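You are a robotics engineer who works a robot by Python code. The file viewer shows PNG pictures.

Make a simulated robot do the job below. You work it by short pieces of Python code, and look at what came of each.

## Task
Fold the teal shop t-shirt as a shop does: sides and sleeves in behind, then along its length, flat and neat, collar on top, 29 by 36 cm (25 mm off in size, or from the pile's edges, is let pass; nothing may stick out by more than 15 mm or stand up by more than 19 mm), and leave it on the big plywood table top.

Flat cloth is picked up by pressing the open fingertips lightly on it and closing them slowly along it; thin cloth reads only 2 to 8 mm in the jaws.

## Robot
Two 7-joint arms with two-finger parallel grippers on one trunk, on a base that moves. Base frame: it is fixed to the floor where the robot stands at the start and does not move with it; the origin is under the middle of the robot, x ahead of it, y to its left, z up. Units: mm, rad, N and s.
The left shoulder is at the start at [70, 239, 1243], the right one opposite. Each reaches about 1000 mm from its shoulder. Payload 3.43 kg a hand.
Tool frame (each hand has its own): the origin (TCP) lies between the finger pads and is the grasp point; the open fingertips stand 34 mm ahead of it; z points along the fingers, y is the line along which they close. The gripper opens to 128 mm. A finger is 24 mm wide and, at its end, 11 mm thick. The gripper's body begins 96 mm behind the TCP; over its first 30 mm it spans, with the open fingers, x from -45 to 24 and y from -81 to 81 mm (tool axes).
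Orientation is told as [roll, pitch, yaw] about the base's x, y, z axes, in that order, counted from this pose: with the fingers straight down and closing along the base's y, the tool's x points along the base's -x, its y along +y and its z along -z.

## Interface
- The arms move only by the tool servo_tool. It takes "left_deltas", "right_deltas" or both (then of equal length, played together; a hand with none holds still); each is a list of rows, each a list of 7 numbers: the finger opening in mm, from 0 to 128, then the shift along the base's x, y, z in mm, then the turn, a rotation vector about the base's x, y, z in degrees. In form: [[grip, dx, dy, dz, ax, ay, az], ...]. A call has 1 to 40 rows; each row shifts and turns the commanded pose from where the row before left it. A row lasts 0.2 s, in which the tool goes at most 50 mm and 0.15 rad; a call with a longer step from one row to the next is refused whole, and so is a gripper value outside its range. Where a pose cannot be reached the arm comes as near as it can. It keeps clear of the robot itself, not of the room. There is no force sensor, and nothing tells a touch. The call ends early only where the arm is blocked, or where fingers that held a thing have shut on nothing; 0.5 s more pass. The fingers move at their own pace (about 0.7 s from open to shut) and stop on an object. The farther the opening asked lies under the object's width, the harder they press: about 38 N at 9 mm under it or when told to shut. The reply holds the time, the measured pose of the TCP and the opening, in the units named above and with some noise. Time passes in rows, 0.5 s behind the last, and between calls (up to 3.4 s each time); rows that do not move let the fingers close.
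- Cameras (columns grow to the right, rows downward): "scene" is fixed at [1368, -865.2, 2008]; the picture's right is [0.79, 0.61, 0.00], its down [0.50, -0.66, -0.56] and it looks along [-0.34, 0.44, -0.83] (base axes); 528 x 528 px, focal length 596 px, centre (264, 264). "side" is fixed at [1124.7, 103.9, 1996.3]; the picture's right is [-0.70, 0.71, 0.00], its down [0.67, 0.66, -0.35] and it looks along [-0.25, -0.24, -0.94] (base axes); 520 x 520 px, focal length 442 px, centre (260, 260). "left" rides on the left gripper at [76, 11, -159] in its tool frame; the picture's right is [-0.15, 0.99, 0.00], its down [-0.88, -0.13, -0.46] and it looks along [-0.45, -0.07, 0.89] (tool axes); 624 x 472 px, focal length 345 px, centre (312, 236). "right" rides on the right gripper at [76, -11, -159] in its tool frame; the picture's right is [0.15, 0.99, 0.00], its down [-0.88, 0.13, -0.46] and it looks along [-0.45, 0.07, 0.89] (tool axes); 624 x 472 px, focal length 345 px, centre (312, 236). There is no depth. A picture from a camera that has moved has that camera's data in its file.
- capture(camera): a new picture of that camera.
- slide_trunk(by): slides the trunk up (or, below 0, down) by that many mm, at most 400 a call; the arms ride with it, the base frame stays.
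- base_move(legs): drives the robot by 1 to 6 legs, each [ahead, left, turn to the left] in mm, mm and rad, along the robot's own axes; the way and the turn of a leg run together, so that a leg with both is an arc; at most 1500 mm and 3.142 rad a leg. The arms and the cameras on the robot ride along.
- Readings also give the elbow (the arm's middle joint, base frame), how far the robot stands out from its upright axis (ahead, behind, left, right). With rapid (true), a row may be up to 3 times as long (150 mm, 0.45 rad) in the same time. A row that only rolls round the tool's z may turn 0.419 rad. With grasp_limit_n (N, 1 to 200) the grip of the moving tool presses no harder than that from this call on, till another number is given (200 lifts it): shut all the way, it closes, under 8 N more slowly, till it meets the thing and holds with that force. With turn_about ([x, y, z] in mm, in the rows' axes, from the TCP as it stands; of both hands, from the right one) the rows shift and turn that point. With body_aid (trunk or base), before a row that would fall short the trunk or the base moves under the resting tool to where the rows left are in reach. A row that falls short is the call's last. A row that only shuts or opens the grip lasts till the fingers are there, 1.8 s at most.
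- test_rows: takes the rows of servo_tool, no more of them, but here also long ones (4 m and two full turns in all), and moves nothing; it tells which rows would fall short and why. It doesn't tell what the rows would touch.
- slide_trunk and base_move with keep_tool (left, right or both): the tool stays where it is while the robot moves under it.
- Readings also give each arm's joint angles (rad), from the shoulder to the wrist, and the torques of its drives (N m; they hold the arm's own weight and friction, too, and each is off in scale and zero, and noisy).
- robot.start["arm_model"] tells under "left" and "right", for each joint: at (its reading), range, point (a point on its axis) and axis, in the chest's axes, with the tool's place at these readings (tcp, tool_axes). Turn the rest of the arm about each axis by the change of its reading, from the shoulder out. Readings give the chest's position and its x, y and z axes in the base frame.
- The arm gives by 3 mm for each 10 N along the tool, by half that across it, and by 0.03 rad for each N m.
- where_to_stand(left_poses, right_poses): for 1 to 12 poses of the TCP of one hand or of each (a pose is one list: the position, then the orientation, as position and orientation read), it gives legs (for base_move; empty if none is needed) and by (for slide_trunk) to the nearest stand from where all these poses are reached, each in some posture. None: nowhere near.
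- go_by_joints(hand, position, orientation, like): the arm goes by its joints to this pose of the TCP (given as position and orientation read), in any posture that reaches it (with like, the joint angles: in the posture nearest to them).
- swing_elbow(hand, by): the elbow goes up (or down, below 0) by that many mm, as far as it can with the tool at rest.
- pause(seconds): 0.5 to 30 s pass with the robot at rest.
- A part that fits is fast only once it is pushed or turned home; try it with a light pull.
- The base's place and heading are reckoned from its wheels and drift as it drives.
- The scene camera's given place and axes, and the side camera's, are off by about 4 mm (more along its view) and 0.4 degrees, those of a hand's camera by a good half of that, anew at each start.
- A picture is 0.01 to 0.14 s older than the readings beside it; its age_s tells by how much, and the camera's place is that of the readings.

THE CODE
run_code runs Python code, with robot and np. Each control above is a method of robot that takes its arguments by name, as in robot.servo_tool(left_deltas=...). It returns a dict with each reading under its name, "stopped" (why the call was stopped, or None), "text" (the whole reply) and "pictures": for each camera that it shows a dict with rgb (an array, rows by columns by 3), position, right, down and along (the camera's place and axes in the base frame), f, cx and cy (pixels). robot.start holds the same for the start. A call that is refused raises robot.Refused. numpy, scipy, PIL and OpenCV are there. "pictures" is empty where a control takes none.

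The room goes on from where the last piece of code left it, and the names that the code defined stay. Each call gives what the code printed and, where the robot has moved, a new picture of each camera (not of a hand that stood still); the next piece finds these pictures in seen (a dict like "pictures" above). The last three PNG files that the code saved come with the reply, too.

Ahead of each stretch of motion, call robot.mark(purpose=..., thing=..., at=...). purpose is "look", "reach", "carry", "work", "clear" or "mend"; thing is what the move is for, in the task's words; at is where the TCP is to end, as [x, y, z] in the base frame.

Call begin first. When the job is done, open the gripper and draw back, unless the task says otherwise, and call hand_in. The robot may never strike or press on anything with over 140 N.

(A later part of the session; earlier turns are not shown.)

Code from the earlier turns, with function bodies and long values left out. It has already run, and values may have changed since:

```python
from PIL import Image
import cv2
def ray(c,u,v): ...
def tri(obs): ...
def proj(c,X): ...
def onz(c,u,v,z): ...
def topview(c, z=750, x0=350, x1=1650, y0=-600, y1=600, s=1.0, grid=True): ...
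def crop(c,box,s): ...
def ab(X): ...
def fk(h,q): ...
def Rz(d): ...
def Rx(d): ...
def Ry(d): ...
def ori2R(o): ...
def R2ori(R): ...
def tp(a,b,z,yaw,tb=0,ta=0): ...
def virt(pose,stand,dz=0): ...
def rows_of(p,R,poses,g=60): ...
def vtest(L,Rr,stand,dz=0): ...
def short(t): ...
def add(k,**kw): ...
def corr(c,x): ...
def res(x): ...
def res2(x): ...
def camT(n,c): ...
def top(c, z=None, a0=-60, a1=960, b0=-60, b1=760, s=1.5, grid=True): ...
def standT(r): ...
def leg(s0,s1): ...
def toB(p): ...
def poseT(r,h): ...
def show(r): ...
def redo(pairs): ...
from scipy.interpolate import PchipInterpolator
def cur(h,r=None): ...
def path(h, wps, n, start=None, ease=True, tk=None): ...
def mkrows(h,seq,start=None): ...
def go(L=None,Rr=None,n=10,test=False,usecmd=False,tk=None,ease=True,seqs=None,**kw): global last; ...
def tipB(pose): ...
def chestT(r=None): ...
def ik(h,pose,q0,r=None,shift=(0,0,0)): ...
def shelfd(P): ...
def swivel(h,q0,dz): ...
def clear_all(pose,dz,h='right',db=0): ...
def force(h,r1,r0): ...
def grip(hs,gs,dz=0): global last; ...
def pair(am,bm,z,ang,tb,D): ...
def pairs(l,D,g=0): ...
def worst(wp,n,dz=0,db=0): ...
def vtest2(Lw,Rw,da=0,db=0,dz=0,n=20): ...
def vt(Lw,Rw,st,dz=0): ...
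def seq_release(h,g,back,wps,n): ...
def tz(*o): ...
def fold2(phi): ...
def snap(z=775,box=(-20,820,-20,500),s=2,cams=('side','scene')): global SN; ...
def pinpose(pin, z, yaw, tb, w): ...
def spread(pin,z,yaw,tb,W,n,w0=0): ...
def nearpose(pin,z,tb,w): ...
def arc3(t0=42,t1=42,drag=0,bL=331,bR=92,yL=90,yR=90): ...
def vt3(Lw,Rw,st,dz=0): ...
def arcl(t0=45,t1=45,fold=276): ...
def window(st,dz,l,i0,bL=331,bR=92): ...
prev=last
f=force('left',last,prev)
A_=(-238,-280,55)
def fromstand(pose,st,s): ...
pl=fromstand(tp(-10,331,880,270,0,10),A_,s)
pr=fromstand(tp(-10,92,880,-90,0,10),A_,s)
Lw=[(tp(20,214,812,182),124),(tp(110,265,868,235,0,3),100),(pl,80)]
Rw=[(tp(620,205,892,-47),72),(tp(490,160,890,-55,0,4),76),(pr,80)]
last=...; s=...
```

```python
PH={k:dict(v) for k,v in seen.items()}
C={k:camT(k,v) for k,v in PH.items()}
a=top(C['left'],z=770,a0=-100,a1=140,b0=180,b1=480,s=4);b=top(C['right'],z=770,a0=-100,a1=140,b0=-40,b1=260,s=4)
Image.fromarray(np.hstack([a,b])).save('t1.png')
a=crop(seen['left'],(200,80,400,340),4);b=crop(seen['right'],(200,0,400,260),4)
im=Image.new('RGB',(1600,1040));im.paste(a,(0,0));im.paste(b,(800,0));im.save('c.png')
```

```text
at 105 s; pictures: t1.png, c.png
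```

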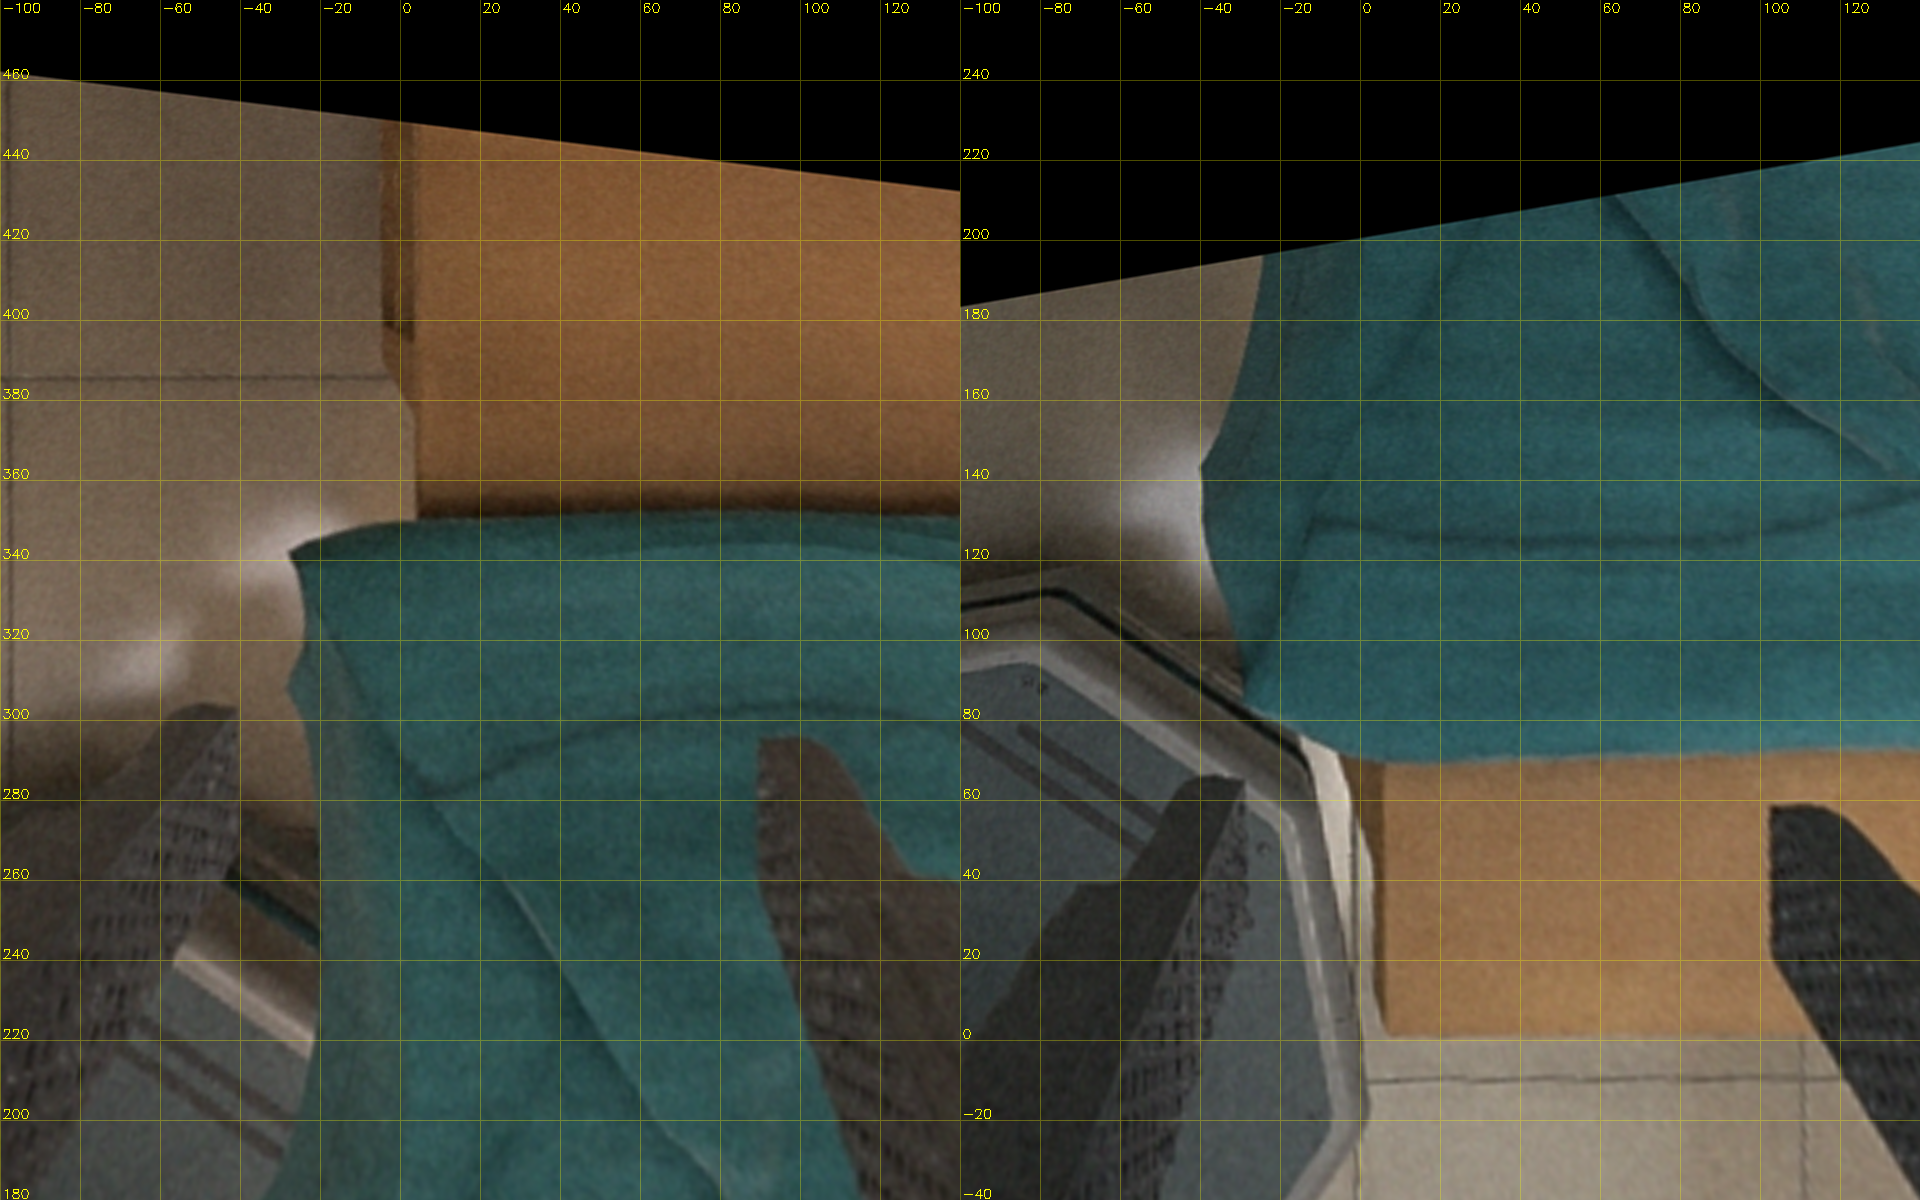

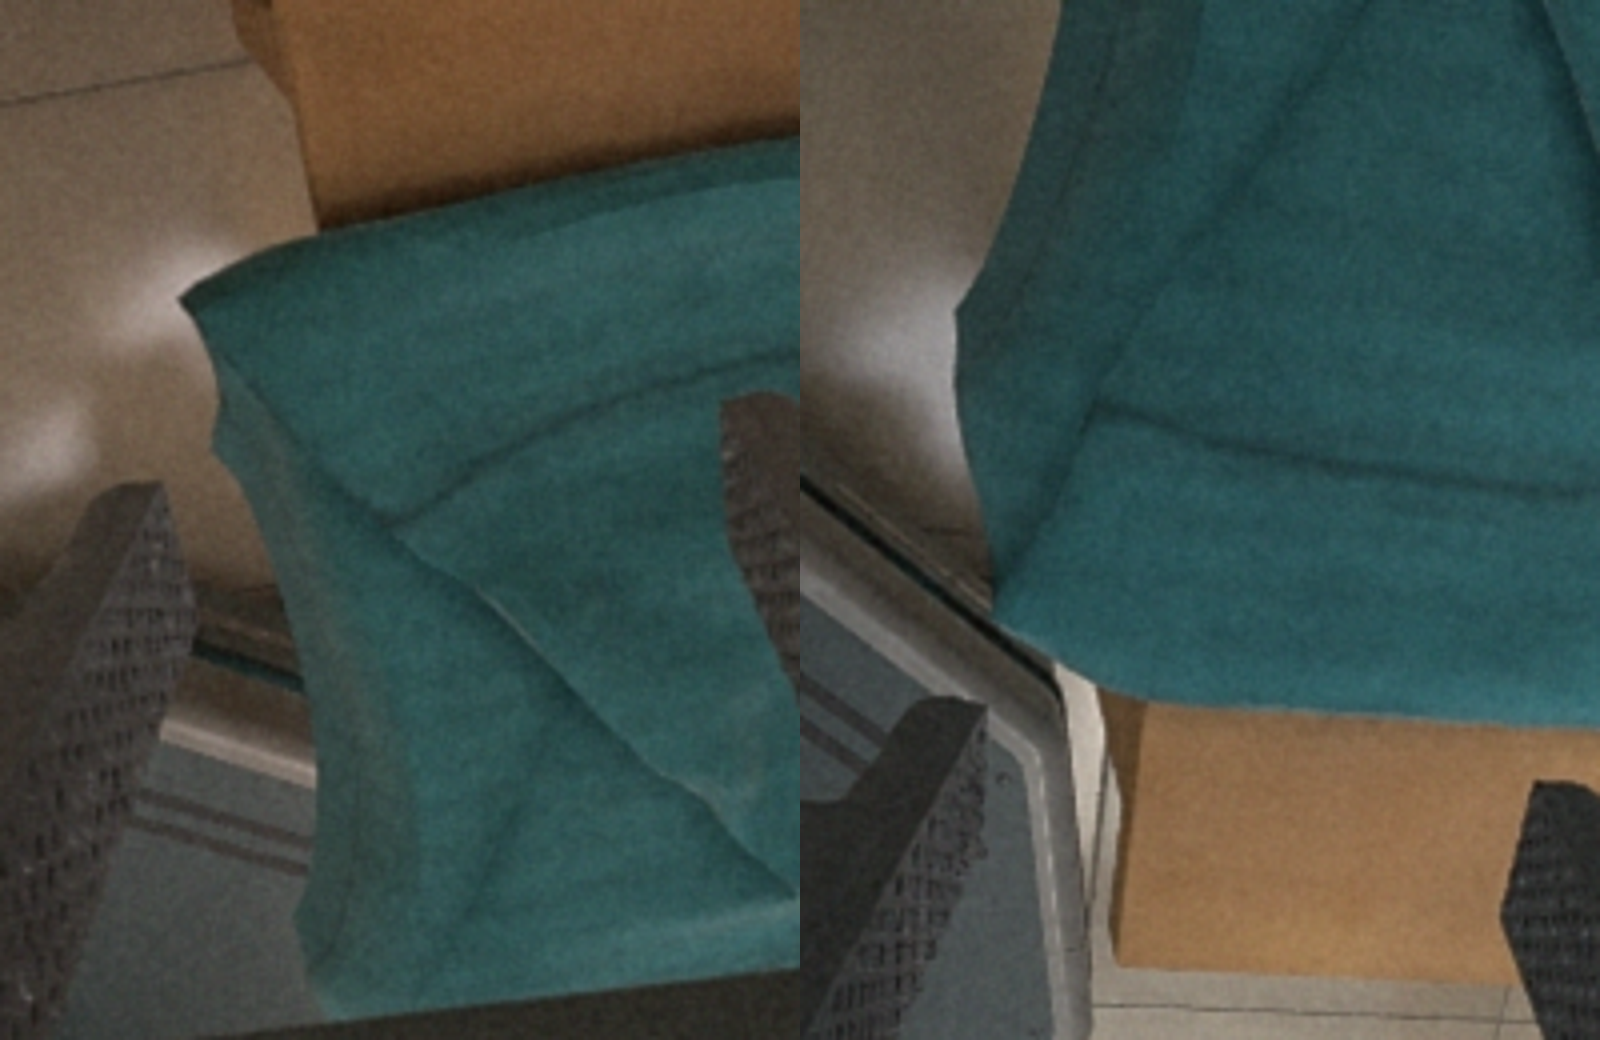

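```python
redo([((0,0),(6,.5)),((0,360),(3.7,361))])
C={k:camT(k,v) for k,v in PH.items()}
def px(n,a,b,z=775): return (C[n],*proj(C[n],[a,b,z]))
print('F collar',tri([(C['left'],274,309),(C['right'],239,78)]))
print('N corner',tri([(C['left'],245,154.5),px('side',-33,338),px('scene',-32,336)]))
print('F corner',tri([(C['right'],248.5,153),px('side',-35,86),px('scene',-34,83)]))
print('N collar',[onz(C['left'],253,192,z).round(0) for z in(700,715,730)])
def jaw(tip,b,yaw,t,w):
    # pose whose lower finger's inner tip edge is at (a,z)=tip; fingers lean to +a by t
    return tp(tip[0]+w/2*np.cos(np.radians(t)),b,tip[1]+w/2*np.sin(np.radians(t)),yaw,0,t)
for t in(45,40):
    Lw=[(tp(-45,340,830,270,0,25),100),(jaw((-62,722),340,270,t,100),100),(jaw((-8,718),338,270,t,100),100),(jaw((-5,772),333,270,t,0),0),(tp(5,333,850,270,0,t*.8),0)]
    Rw=[(tp(-45,82,830,-90,0,25),100),(jaw((-62,722),82,-90,t,100),100),(jaw((-8,718),84,-90,t,100),100),(jaw((-5,772),89,-90,t,0),0),(tp(5,89,850,-90,0,t*.8),0)]
    vtest2(Lw,Rw)
```

```text
shift [6.  0.8 0. ] turn 0.37 res 0.3
F collar (array([-44.92898114, 138.58536859, 717.7067726 ]), [np.float64(0.5203048149346181), np.float64(0.520304814934628)])
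N corner (array([-33.13199389, 339.05561991, 772.20067688]), [np.float64(3.5213665036010706), np.float64(1.6999220409150217), np.float64(1.8614907225708293)])
F corner (array([-35.41888342,  85.01136406, 772.64672533]), [np.float64(1.4234893436616487), np.float64(0.6628292628394677), np.float64(1.2482048225861129)])
N collar [array([-36., 286., 700.]), array([-35., 291., 715.]), array([-34., 295., 730.])]
every row is in reach
every row is in reach
at 105 s; pictures: scene, side
```

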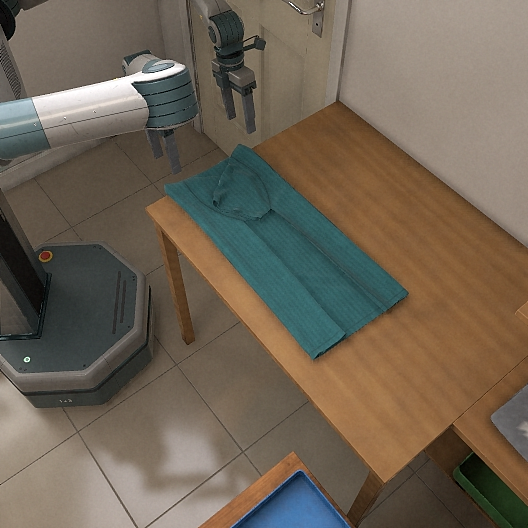

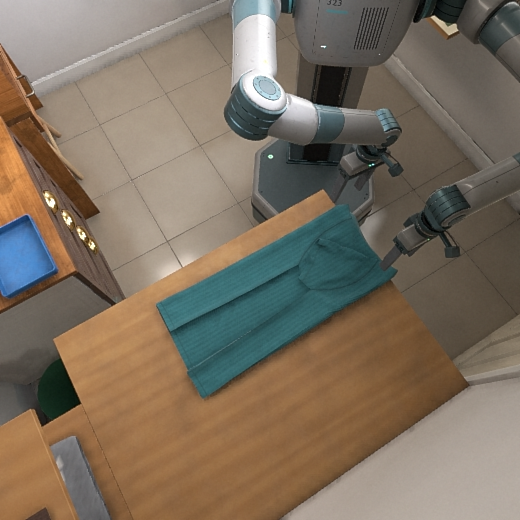

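```python
t=50
Lw=[(tp(-40,327,838,270,0,25),115),(jaw((-84,722),326,270,t-3,128),128),(jaw((-50,708),326,270,t,128),128)]
Rw=[(tp(-40,94,838,-90,0,25),115),(jaw((-84,722),97,-90,t-3,128),128),(jaw((-50,708),97,-90,t,128),128)]
go(Lw,Rw,n=13,test=True)
sq=path('left',Lw,13)
for (p,R),g in sq:
    tip=p+34*R[:,2];y=R[:,1]*np.sign(R[0,1]);print((tip-y*g/2)[[0,2]].round(0),(tip+y*g/2)[[0,2]].round(0))
```

```text
test [(np.float64(20.1), np.float64(5.0)), (np.float64(19.8), np.float64(4.9))] every row is in reach
[-40. 871.] [ 41. 887.]
[-51. 864.] [ 34. 883.]
[-66. 852.] [ 25. 878.]
[-83. 835.] [ 15. 871.]
[-92. 816.] [ 12. 863.]
[-91. 796.] [ 11. 853.]
[-90. 773.] [ 10. 841.]
[-88. 750.] [  7. 828.]
[-86. 730.] [  5. 819.]
[-81. 718.] [  5. 813.]
[-67. 712.] [ 17. 809.]
[-56. 709.] [ 27. 807.]
[-50. 708.] [ 32. 806.]
at 105 s; pictures: scene, side
```

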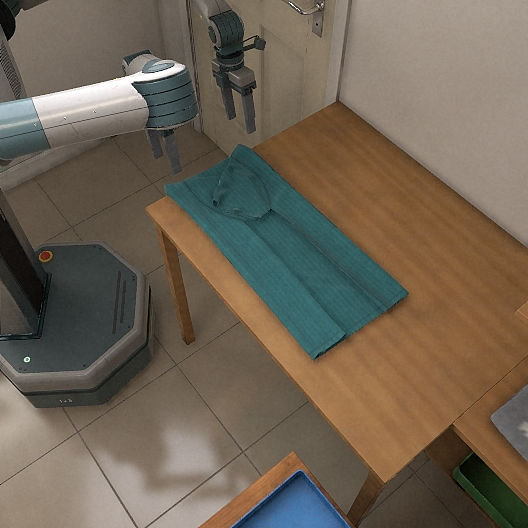

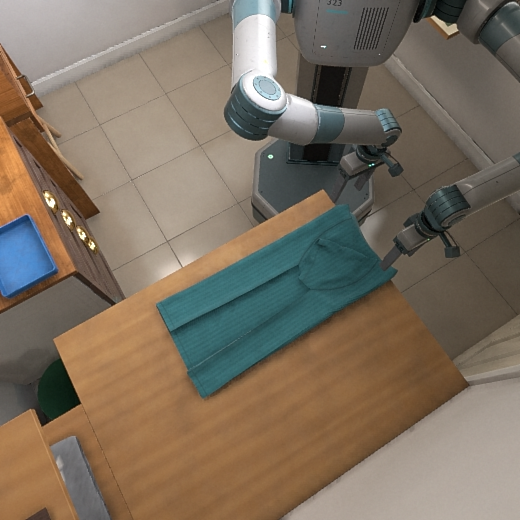

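```python
robot.mark(purpose='reach',thing='shoulders of the teal t-shirt',at=toB([-31,326,794]))
go(Lw,Rw,n=13)
```

```text
[(np.float64(20.1), np.float64(5.0)), (np.float64(19.8), np.float64(4.9))]
t 108.4 stopped None stand [-229.6 -287.8   55.3] chest z 1231.6
left tip [-10.6 326.8 756.4] z [ 0.765 -0.001 -0.644] gap 126.5 elbow [-510.  295. 1100.] q [1.098, 0.942, -1.756, 1.777, -2.032, 0.222, 1.602] tau [19.98, 4.28, 8.32, 0.28, -0.23, -0.86, -0.33]
right tip [-11.3  97.7 757.1] z [ 0.766 -0.004 -0.643] gap 126.2 elbow [  71.   36. 1098.] q [1.269, -0.377, -2.185, 1.546, -1.951, 1.955, 1.489] tau [19.47, -4.8, 7.69, 2.21, -0.49, 0.9, 0.05]
at 108 s; pictures: scene, right, left, side
```

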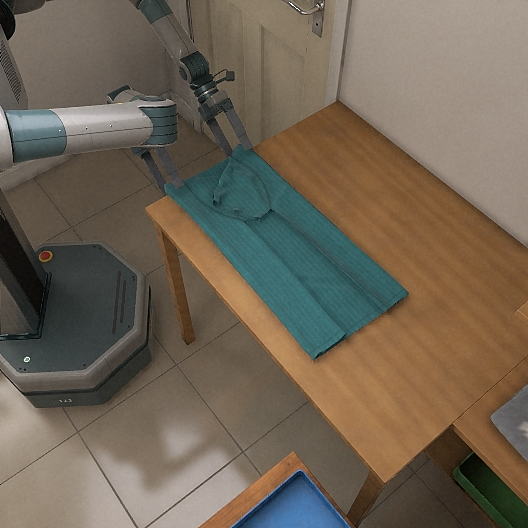

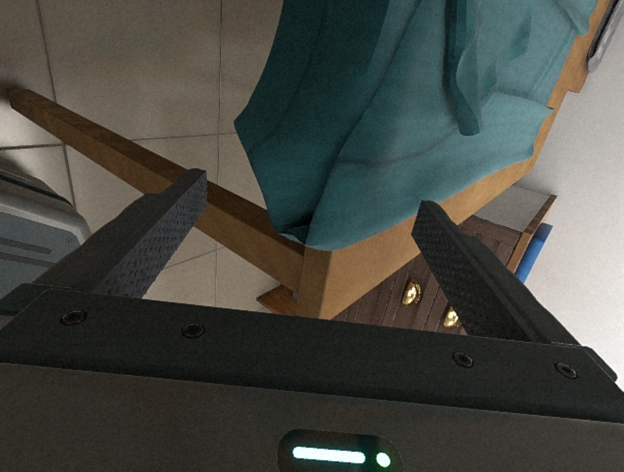

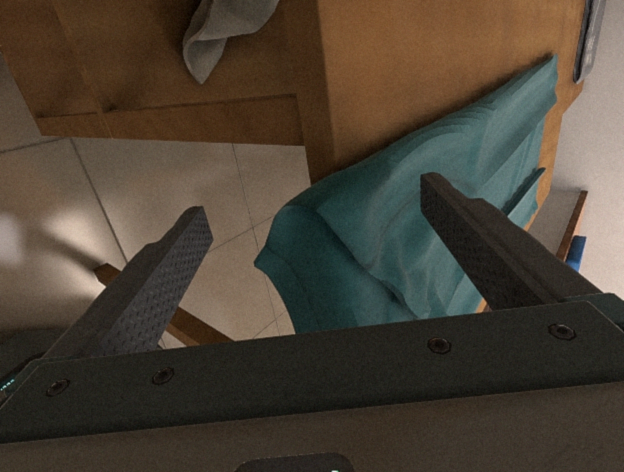

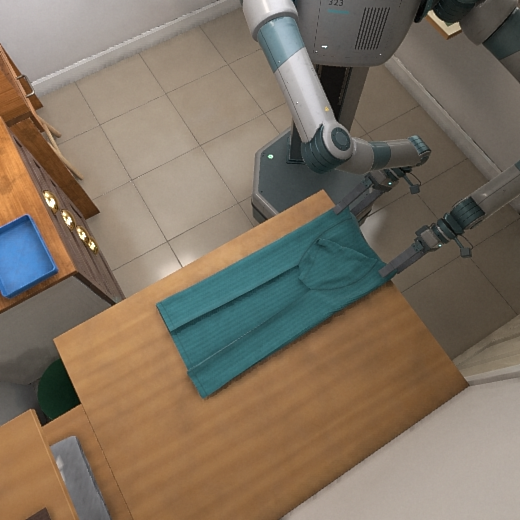

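```python
PI={k:dict(v) for k,v in seen.items()};CI={k:camT(k,v) for k,v in PI.items()}
print('F collar',tri([(CI['right'],234,122),(C['right'],239,78),(C['left'],274,309)]))
print('N collar',tri([(CI['left'],254,262),(C['left'],253,192)]))
print('F corner',tri([(CI['right'],281,234),(C['right'],248.5,153)]))
ims=[]
for h,box,bb in(('left',(170,130,450,340),326),('right',(170,80,450,290),97)):
    im=np.array(crop(seen[h],box,4)).copy()
    def P2(X): return tuple(((proj(CI[h],X)-np.array(box[:2]))*4).round().astype(int).tolist())
    for tip,col in(((-7,708),(255,255,0)),((-5,772),(255,0,0))):
        e=np.array([-np.sin(np.radians(50)),0,np.cos(np.radians(50))])*45
        q=[np.array([tip[0],bb-12,tip[1]]),np.array([tip[0],bb+12,tip[1]])];q=[q[0],q[1],q[1]+e,q[0]+e]
        cv2.polylines(im,[np.array([P2(x) for x in q])],True,col,1)
    cv2.line(im,P2([0,0 if h=='right' else 200,770]),P2([0,200 if h=='right' else 450,770]),(0,255,0),1)
    ims.append(im)
Image.fromarray(np.vstack(ims)).save('c.png')
```

```text
F collar (array([-44.52664403, 139.37327109, 720.45683405]), [np.float64(0.8414970437182161), np.float64(1.0318379852562265), np.float64(1.008413930560506)])
N collar (array([-34.62350836, 293.06255701, 719.86896085]), [np.float64(0.944061984724282), np.float64(0.9440619847242808)])
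F corner (array([-33.36565274,  81.83437824, 753.5131587 ]), [np.float64(1.1244447588682638), np.float64(1.1244447588682487)])
at 108 s; pictures: c.png
```

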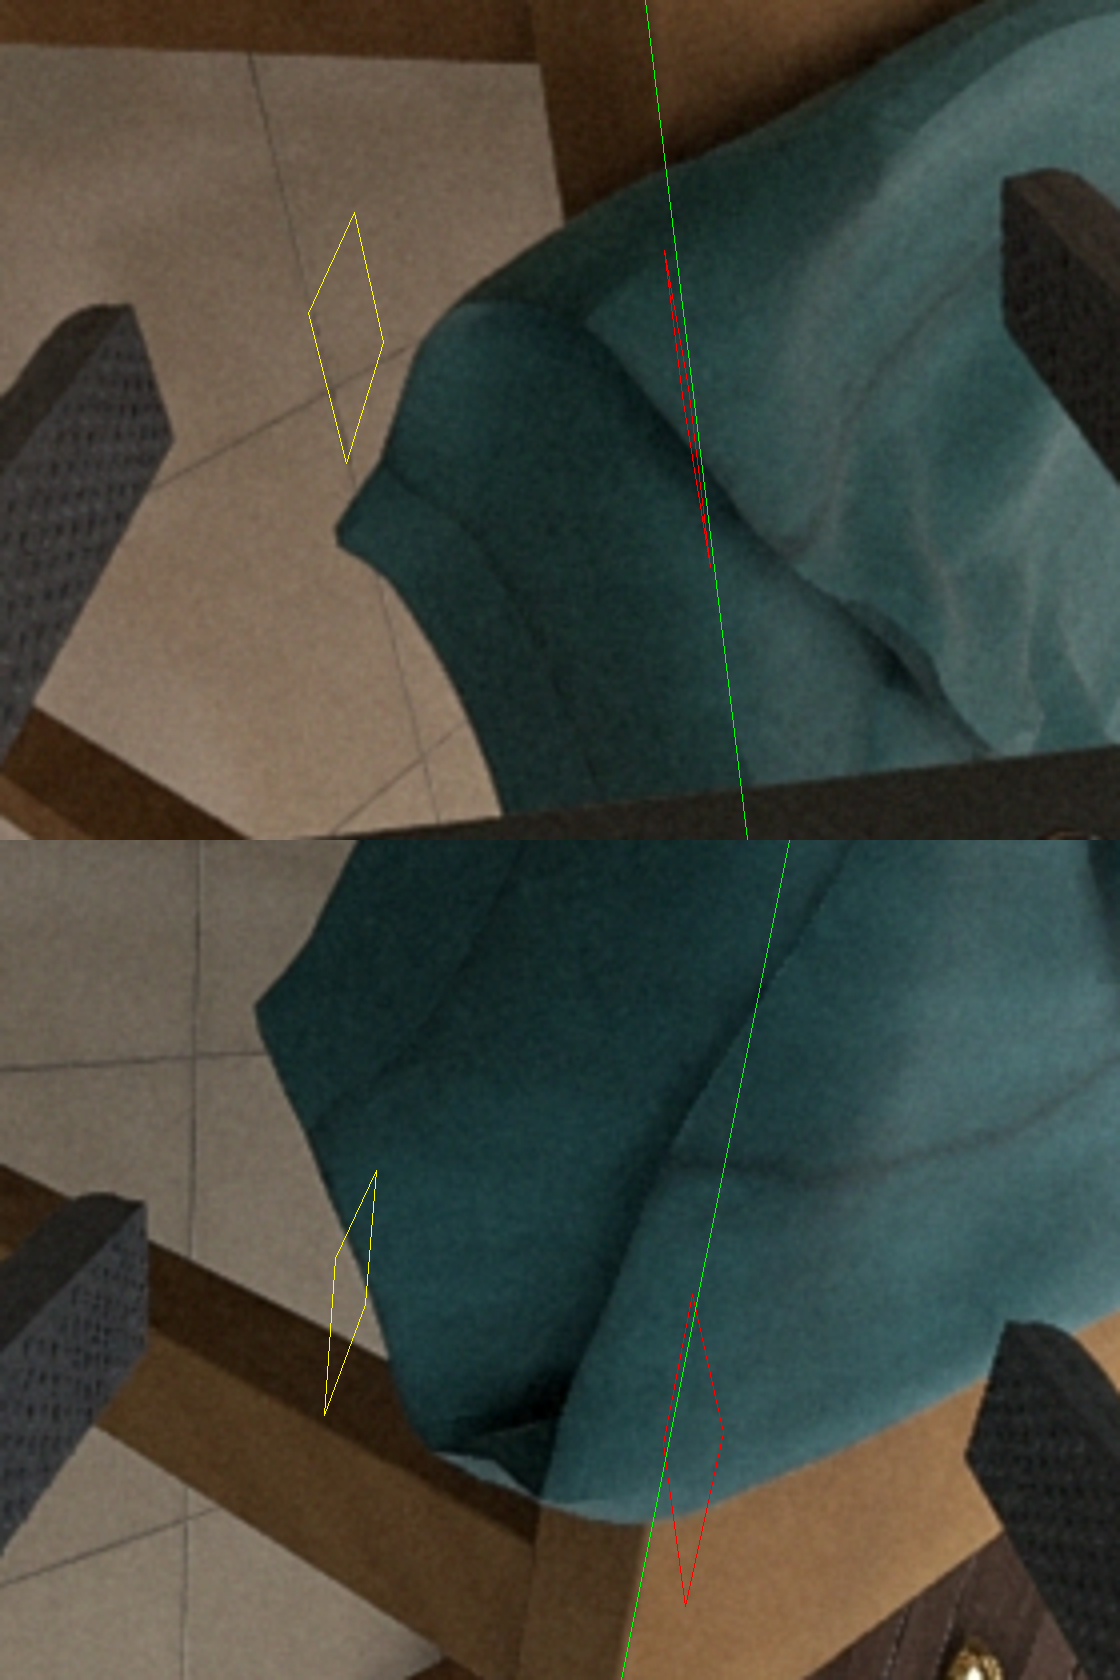

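```python
def scoop(b,yaw):
    K=np.array([(-51,708,128),(-32,702,128),(-8,702,128),(-14,718,108),(-22,737,84),(-13,759,54),(-5,773,30)],float)
    tk=[0,2,4.5,6,7.5,9.2,11];t_=np.arange(1,12)
    V=PchipInterpolator(tk,K)(t_)
    gs=[128]+list(V[:,2])
    return [(jaw((v[0],v[1]),b,yaw,50,v[2]),g) for v,g in zip(list(V)+[V[-1]],gs)]
sq={'left':scoop(327,270),'right':scoop(96,-90)}
go(seqs=sq,test=True)
robot.mark(purpose='reach',thing='shoulders of the teal t-shirt',at=toB([-31,326,794]))
go(seqs=sq)
```

```text
test [(np.float64(13.2), np.float64(0.2)), (np.float64(13.2), np.float64(0.3))] every row is in reach
[(np.float64(13.2), np.float64(0.2)), (np.float64(13.2), np.float64(0.3))]
t 115.9 stopped None stand [-229.6 -287.8   55.3] chest z 1232.6
left tip [  5.1 327.  784.1] z [ 0.769  0.001 -0.639] gap 30.2 elbow [-507.  297. 1105.] q [1.112, 0.939, -1.703, 1.812, -2.04, 0.284, 1.634] tau [20.44, 4.15, 8.39, 0.46, -0.2, -0.96, -0.31]
right tip [  4.6  96.3 784.4] z [ 0.768  0.006 -0.64 ] gap 29.9 elbow [  90.   40. 1120.] q [1.325, -0.339, -2.154, 1.634, -1.929, 1.977, 1.501] tau [19.71, -3.23, 7.67, 2.06, -0.45, 0.98, 0.08]
at 116 s; pictures: scene, right, left, side
```

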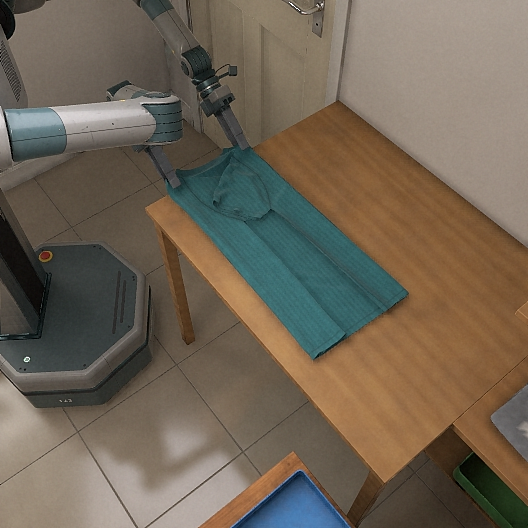

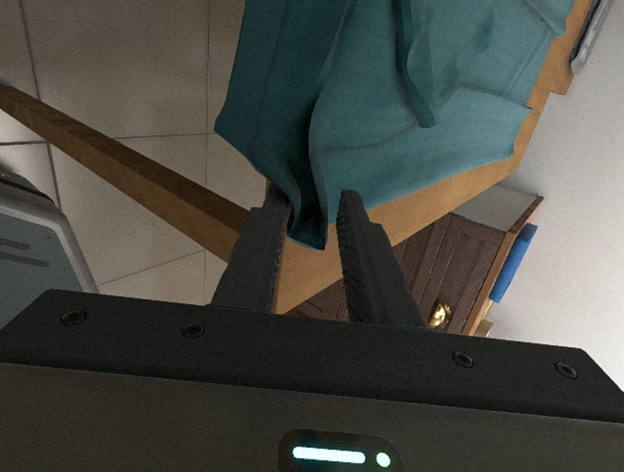

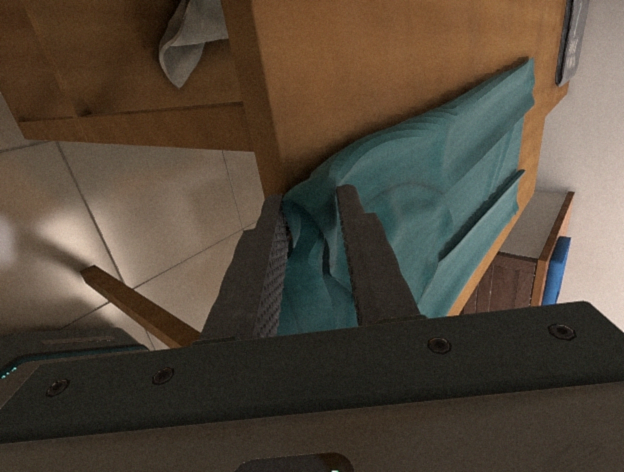

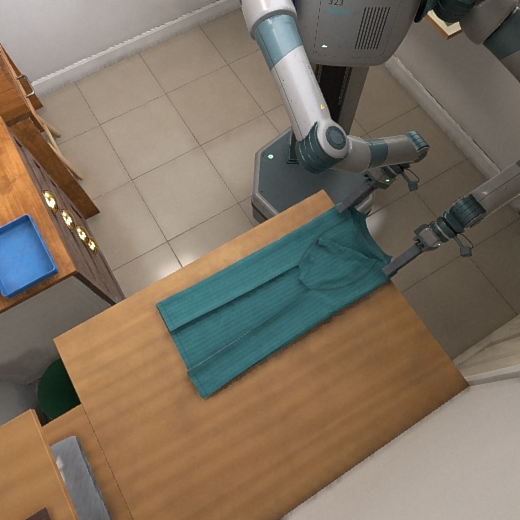

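```python
PJ={k:dict(v) for k,v in seen.items()};CJ={k:camT(k,v) for k,v in PJ.items()}
a=crop(seen['left'],(230,140,410,350),5);b=crop(seen['right'],(200,70,380,280),5)
im=Image.new('RGB',(1800,1050));im.paste(a,(0,0));im.paste(b,(900,0));im.save('c.png')
a=top(CJ['side'],z=785,a0=-100,a1=140,b0=40,b1=400,s=3.5);b=top(CJ['scene'],z=785,a0=-100,a1=140,b0=40,b1=400,s=3.5)
Image.fromarray(np.hstack([a,b])).save('t1.png')
```

```text
at 116 s; pictures: c.png, t1.png
```

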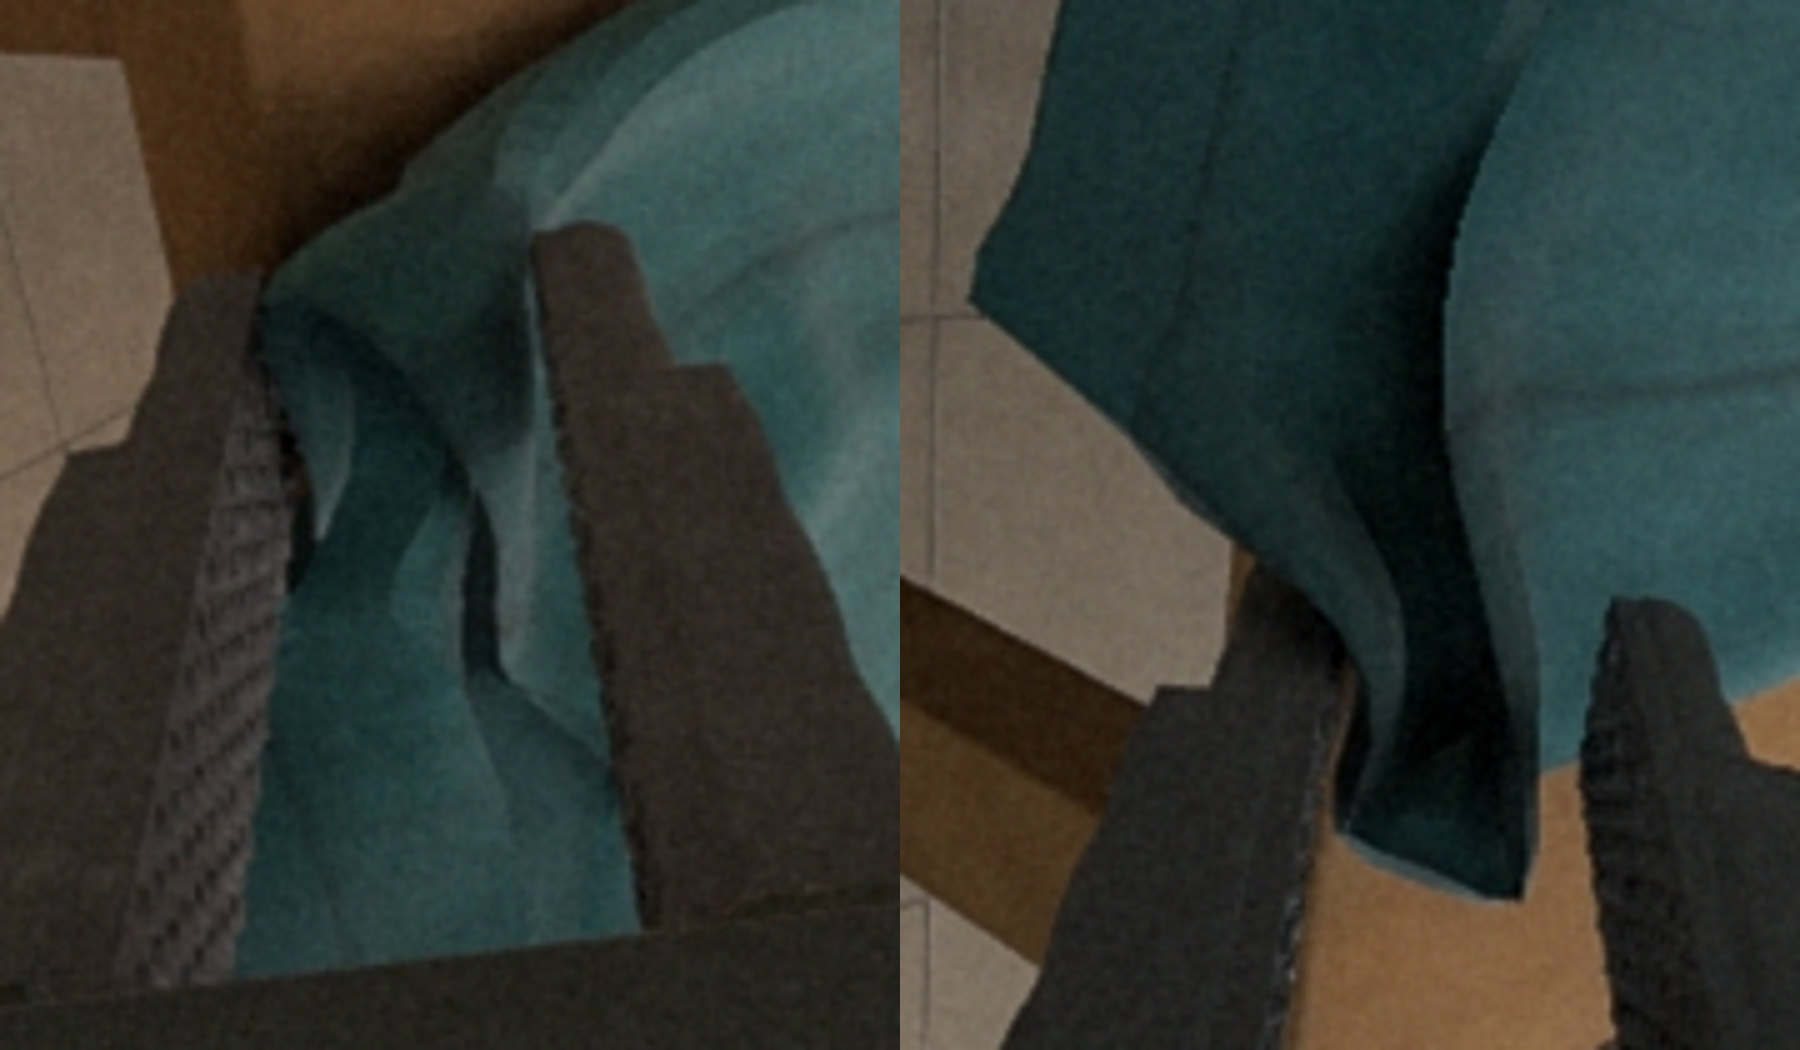

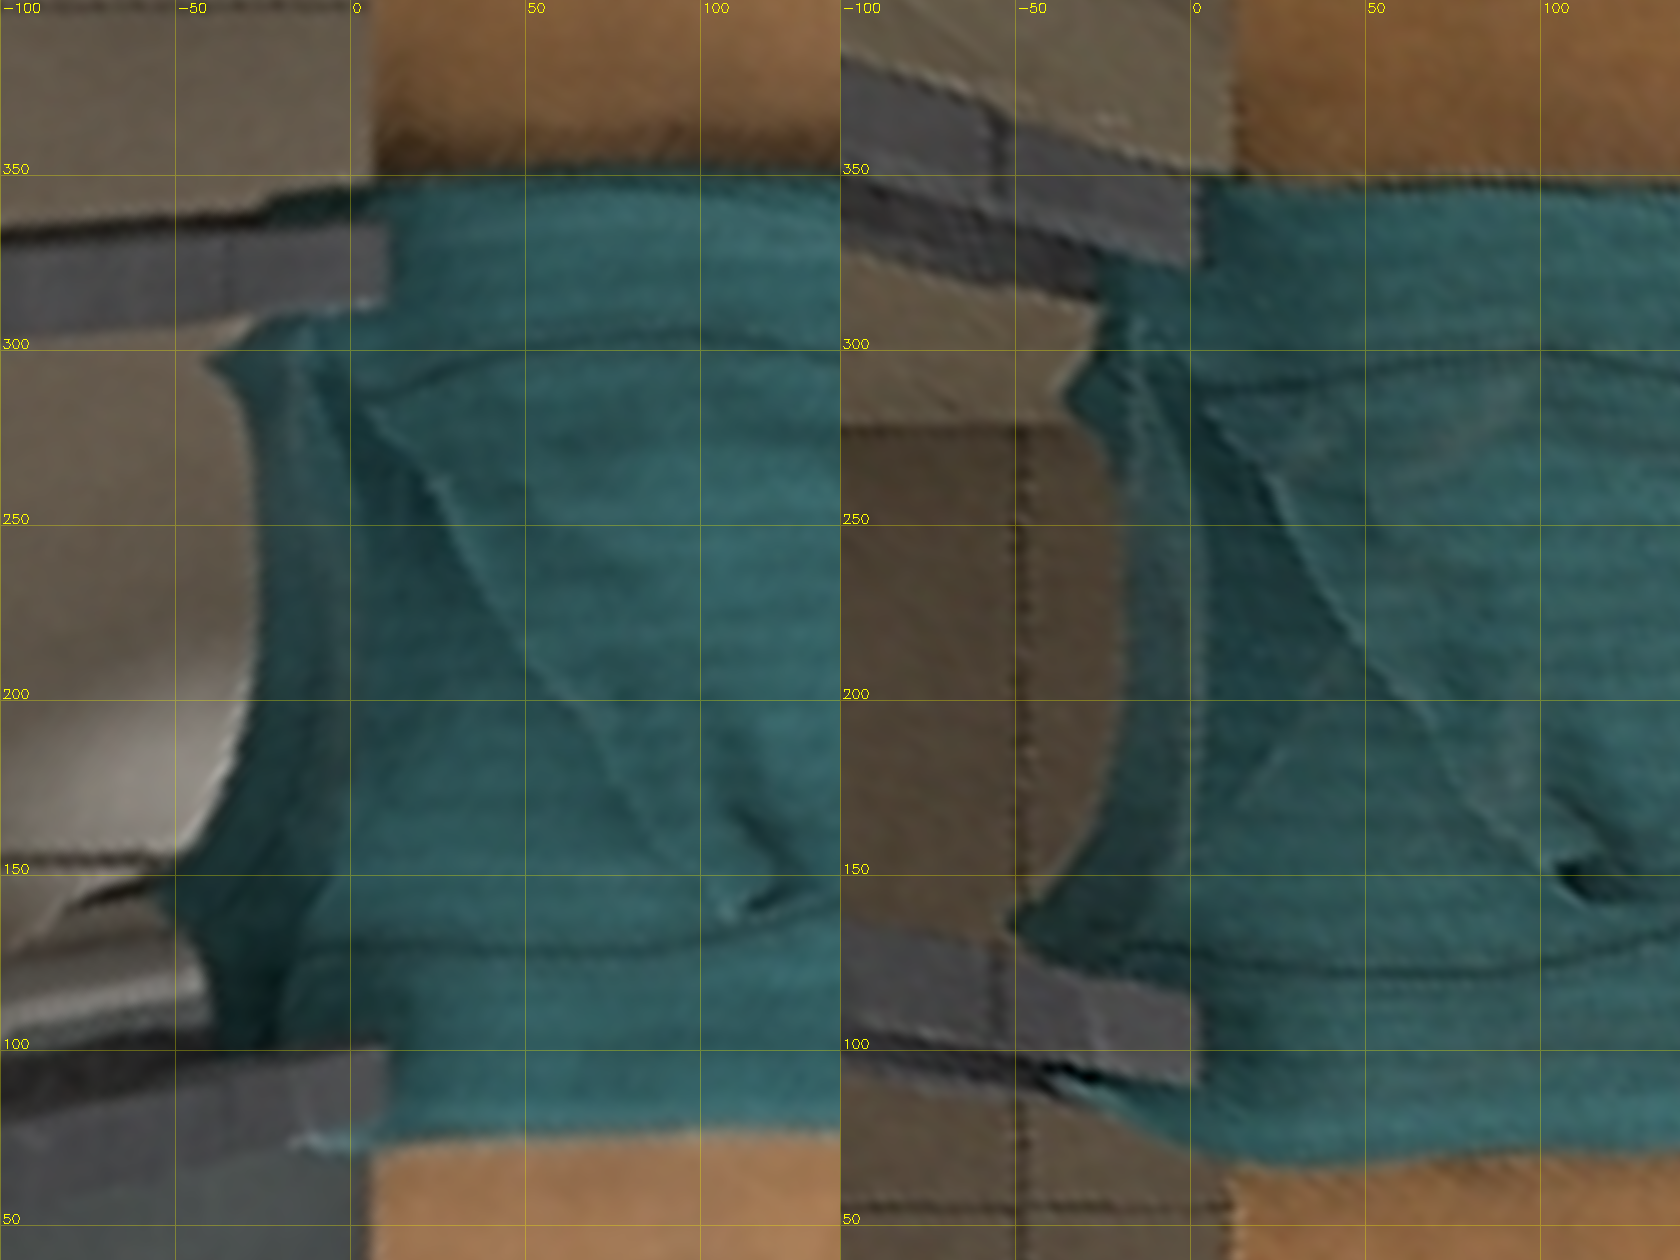

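```python
def padgrid(pics,r,boxes=((230,150,410,330),(220,130,400,310)),s=6):
    ims=[]
    for h,box in zip(('left','right'),boxes):
        c=camT(h,pics[h]);im=np.array(crop(pics[h],box,s)).astype(float);im=np.clip((im/255)**.7*255*1.2,0,255).astype('uint8')
        p,R=poseT(r,h);w=r[h+'_finger_gap']
        def P2(X): return tuple(((proj(c,p+R@np.array(X,float))-np.array(box[:2]))*s).round().astype(int).tolist())
        for y in(-w/2,w/2):
            for d in(0,10,20,30,40): cv2.line(im,P2((-12,y,34-d)),P2((12,y,34-d)),(255,255,0),1)
            for x in(-12,12): cv2.line(im,P2((x,y,34)),P2((x,y,-6)),(255,255,0),1)
        ims.append(im)
    Image.fromarray(np.hstack(ims)).save('c.png')
padgrid(seen,last)
```

```text
at 116 s; pictures: none, as the robot has not moved
```

View /workdir/runs/start0/c.png

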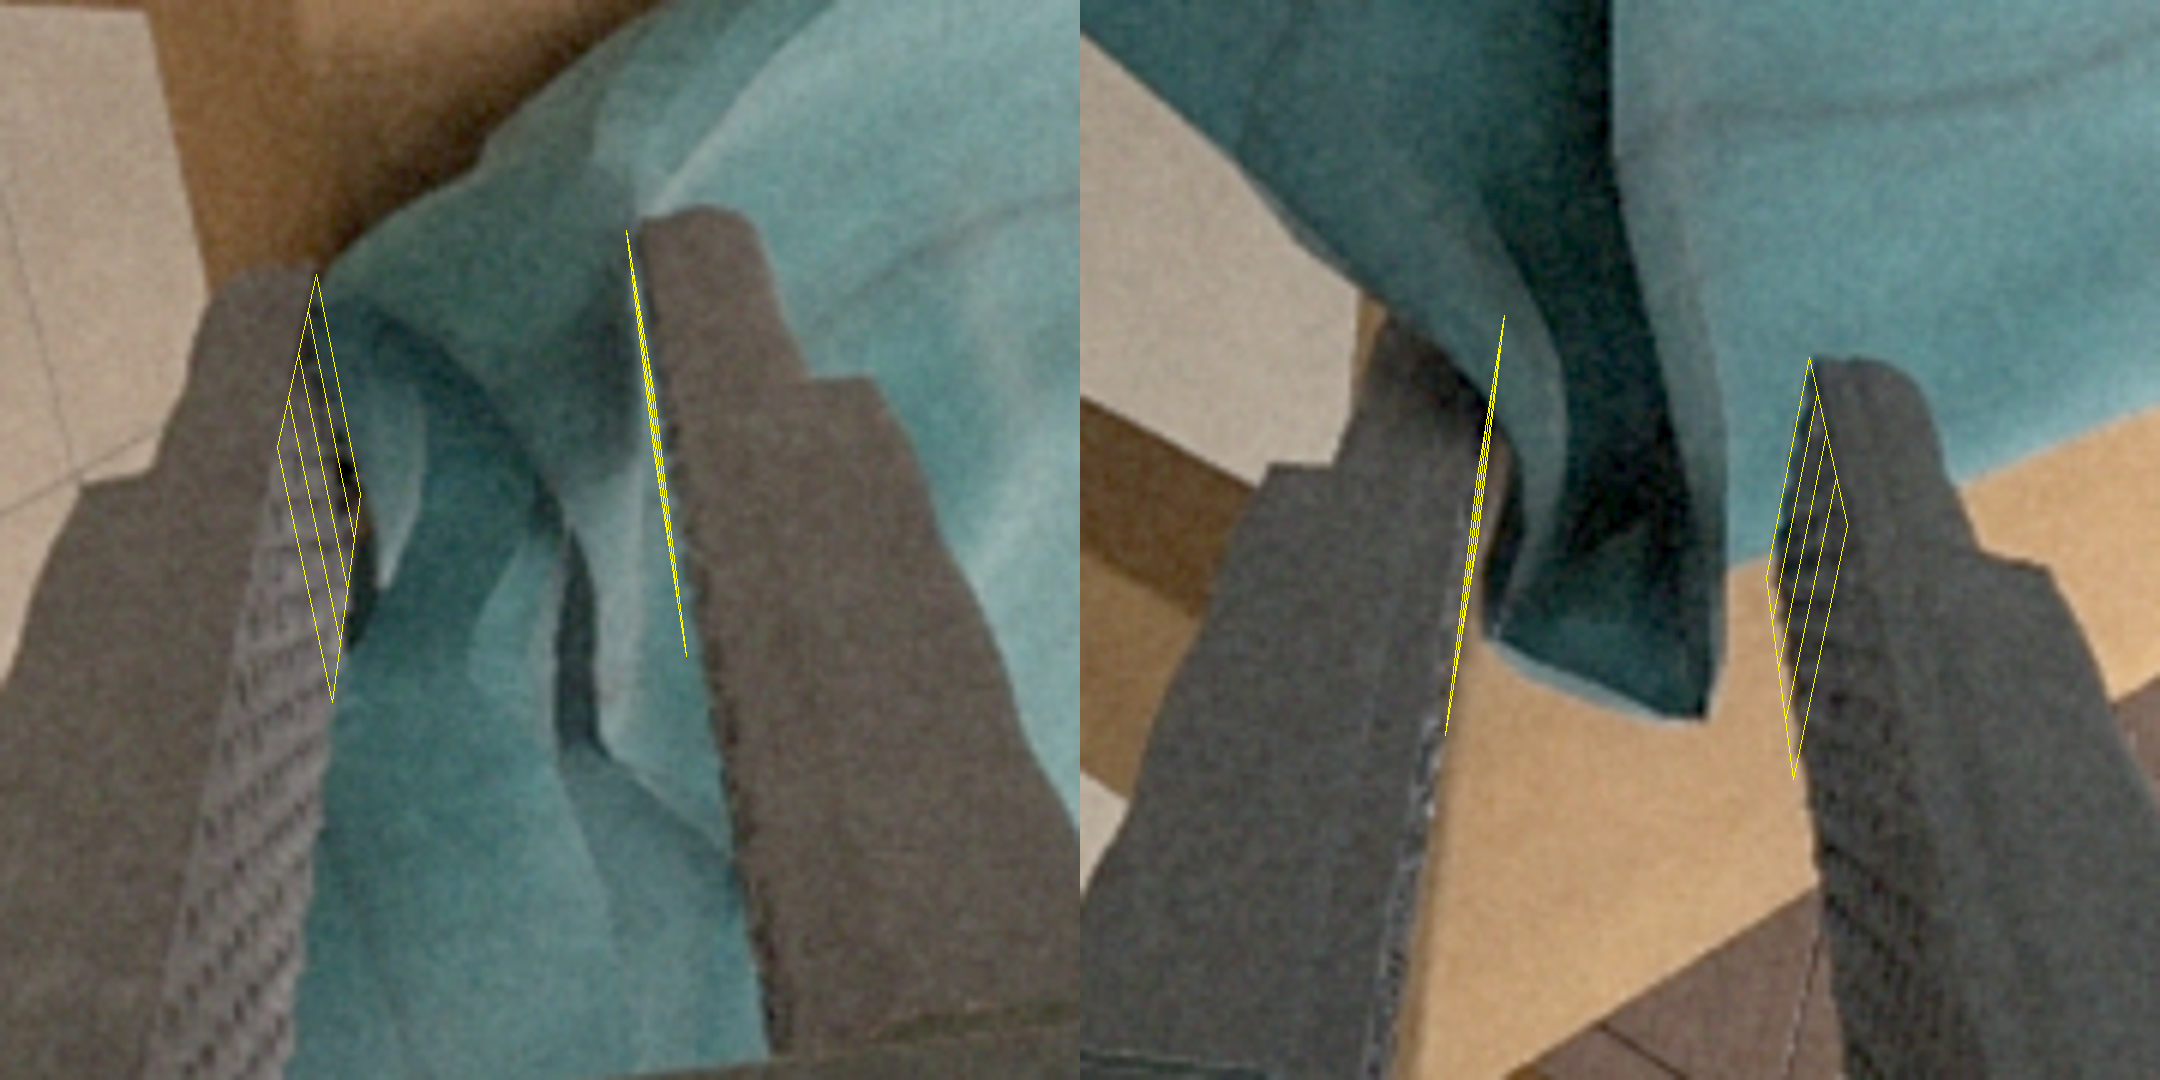

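```python
robot.mark(purpose='work',thing='shoulders of the teal t-shirt',at=toB([-29,327,797]))
sq={h:[(jaw((-4.5,774),b_,yaw,50,w),g) for w,g in((22,30),(14,22),(7,13),(5,0),(5,0))] for h,b_,yaw in(('left',327,270),('right',96,-90))}
go(seqs=sq,usecmd=True)
prev=last
if min(last['left_finger_gap'],last['right_finger_gap'])>2:
    robot.mark(purpose='work',thing='teal t-shirt, fold along its length',at=toB([5,329,925]))
    Lw=[(tp(4,328,835,270,0,44),0),(tp(24,329.5,900,270,0,36),0)];Rw=[(tp(4,95,835,-90,0,44),0),(tp(24,93.5,900,-90,0,36),0)]
    go(Lw,Rw,n=9,usecmd=True)
```

```text
[(np.float64(4.0), np.float64(0.0)), (np.float64(4.0), np.float64(0.0))]
t 117.6 stopped None stand [-229.6 -287.8   55.3] chest z 1232.5
left tip [ -1.2 326.9 778.9] z [ 0.775  0.004 -0.632] gap 4.3 elbow [-510.  296. 1107.] q [1.115, 0.948, -1.733, 1.806, -2.059, 0.246, 1.646] tau [17.07, 5.51, 5.26, -0.55, -0.16, 0.28, -0.33]
right tip [ -2.   96.1 777.7] z [ 0.775  0.006 -0.632] gap 4.3 elbow [  81.   40. 1113.] q [1.307, -0.36, -2.168, 1.602, -1.934, 1.979, 1.497] tau [16.01, -4.8, 8.09, 2.16, -0.28, -0.69, 0.05]
[(np.float64(19.4), np.float64(2.1)), (np.float64(19.4), np.float64(2.1))]
t 120.0 stopped None stand [-229.6 -287.8   55.3] chest z 1232.1
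left tip [ 24.5 329.6 899.8] z [ 0.588  0.002 -0.809] gap 4.1 elbow [-466.  326. 1193.] q [1.456, 0.88, -1.724, 1.923, -1.824, 0.745, 1.723] tau [22.79, -0.17, 9.87, -1.47, -0.28, -0.72, -0.27]
right tip [ 24.3  94.4 900.3] z [ 0.591 -0.    -0.807] gap 4.1 elbow [ 164.   34. 1266.] q [1.682, -0.176, -1.983, 1.937, -1.674, 1.759, 1.496] tau [22.37, 2.09, 8.07, 0.33, -0.37, 0.79, 0.13]
at 120 s; pictures: scene, right, left, side
```

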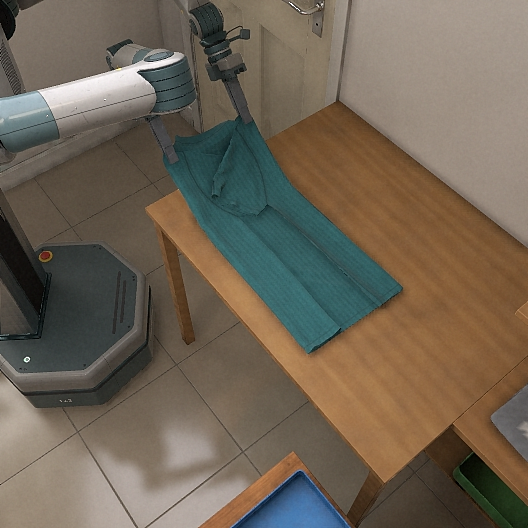

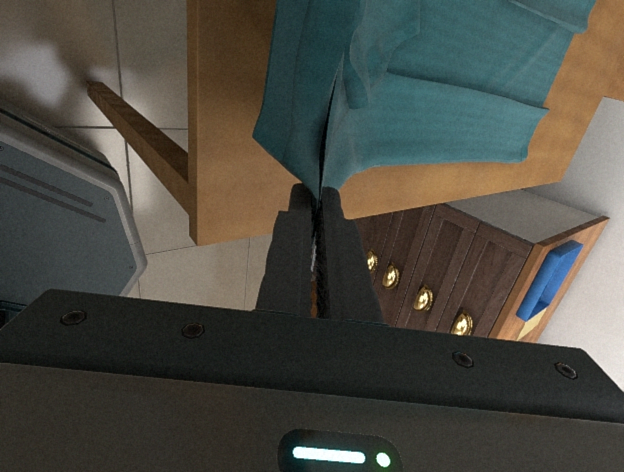

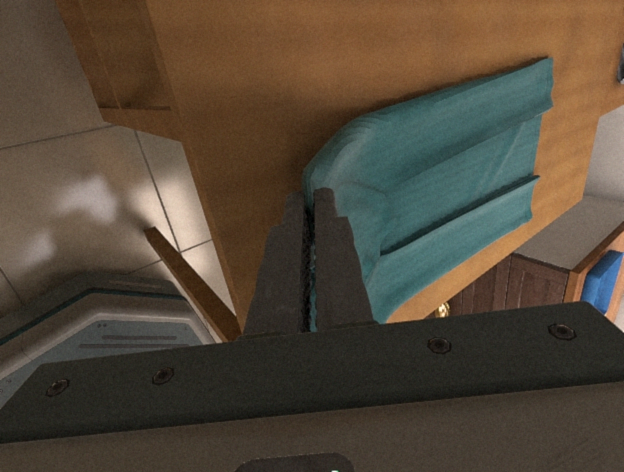

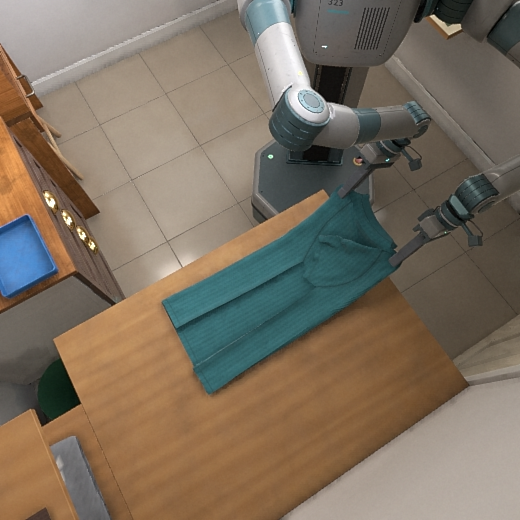

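```python
PK={k:dict(v) for k,v in seen.items()};CK={k:camT(k,v) for k,v in PK.items()}
a=crop(seen['side'],(300,170,430,300),7);b=crop(seen['scene'],(150,100,280,230),7)
im=Image.new('RGB',(1820,910));im.paste(a,(0,0));im.paste(b,(910,0));im.save('c.png')
crop(seen['right'],(220,0,440,230),5).save('c2.png')
Image.fromarray(top(CK['side'],z=775,a0=-120,a1=720,b0=-20,b1=500,s=2)).save('t1.png')
```

```text
at 120 s; pictures: c.png, c2.png, t1.png
```

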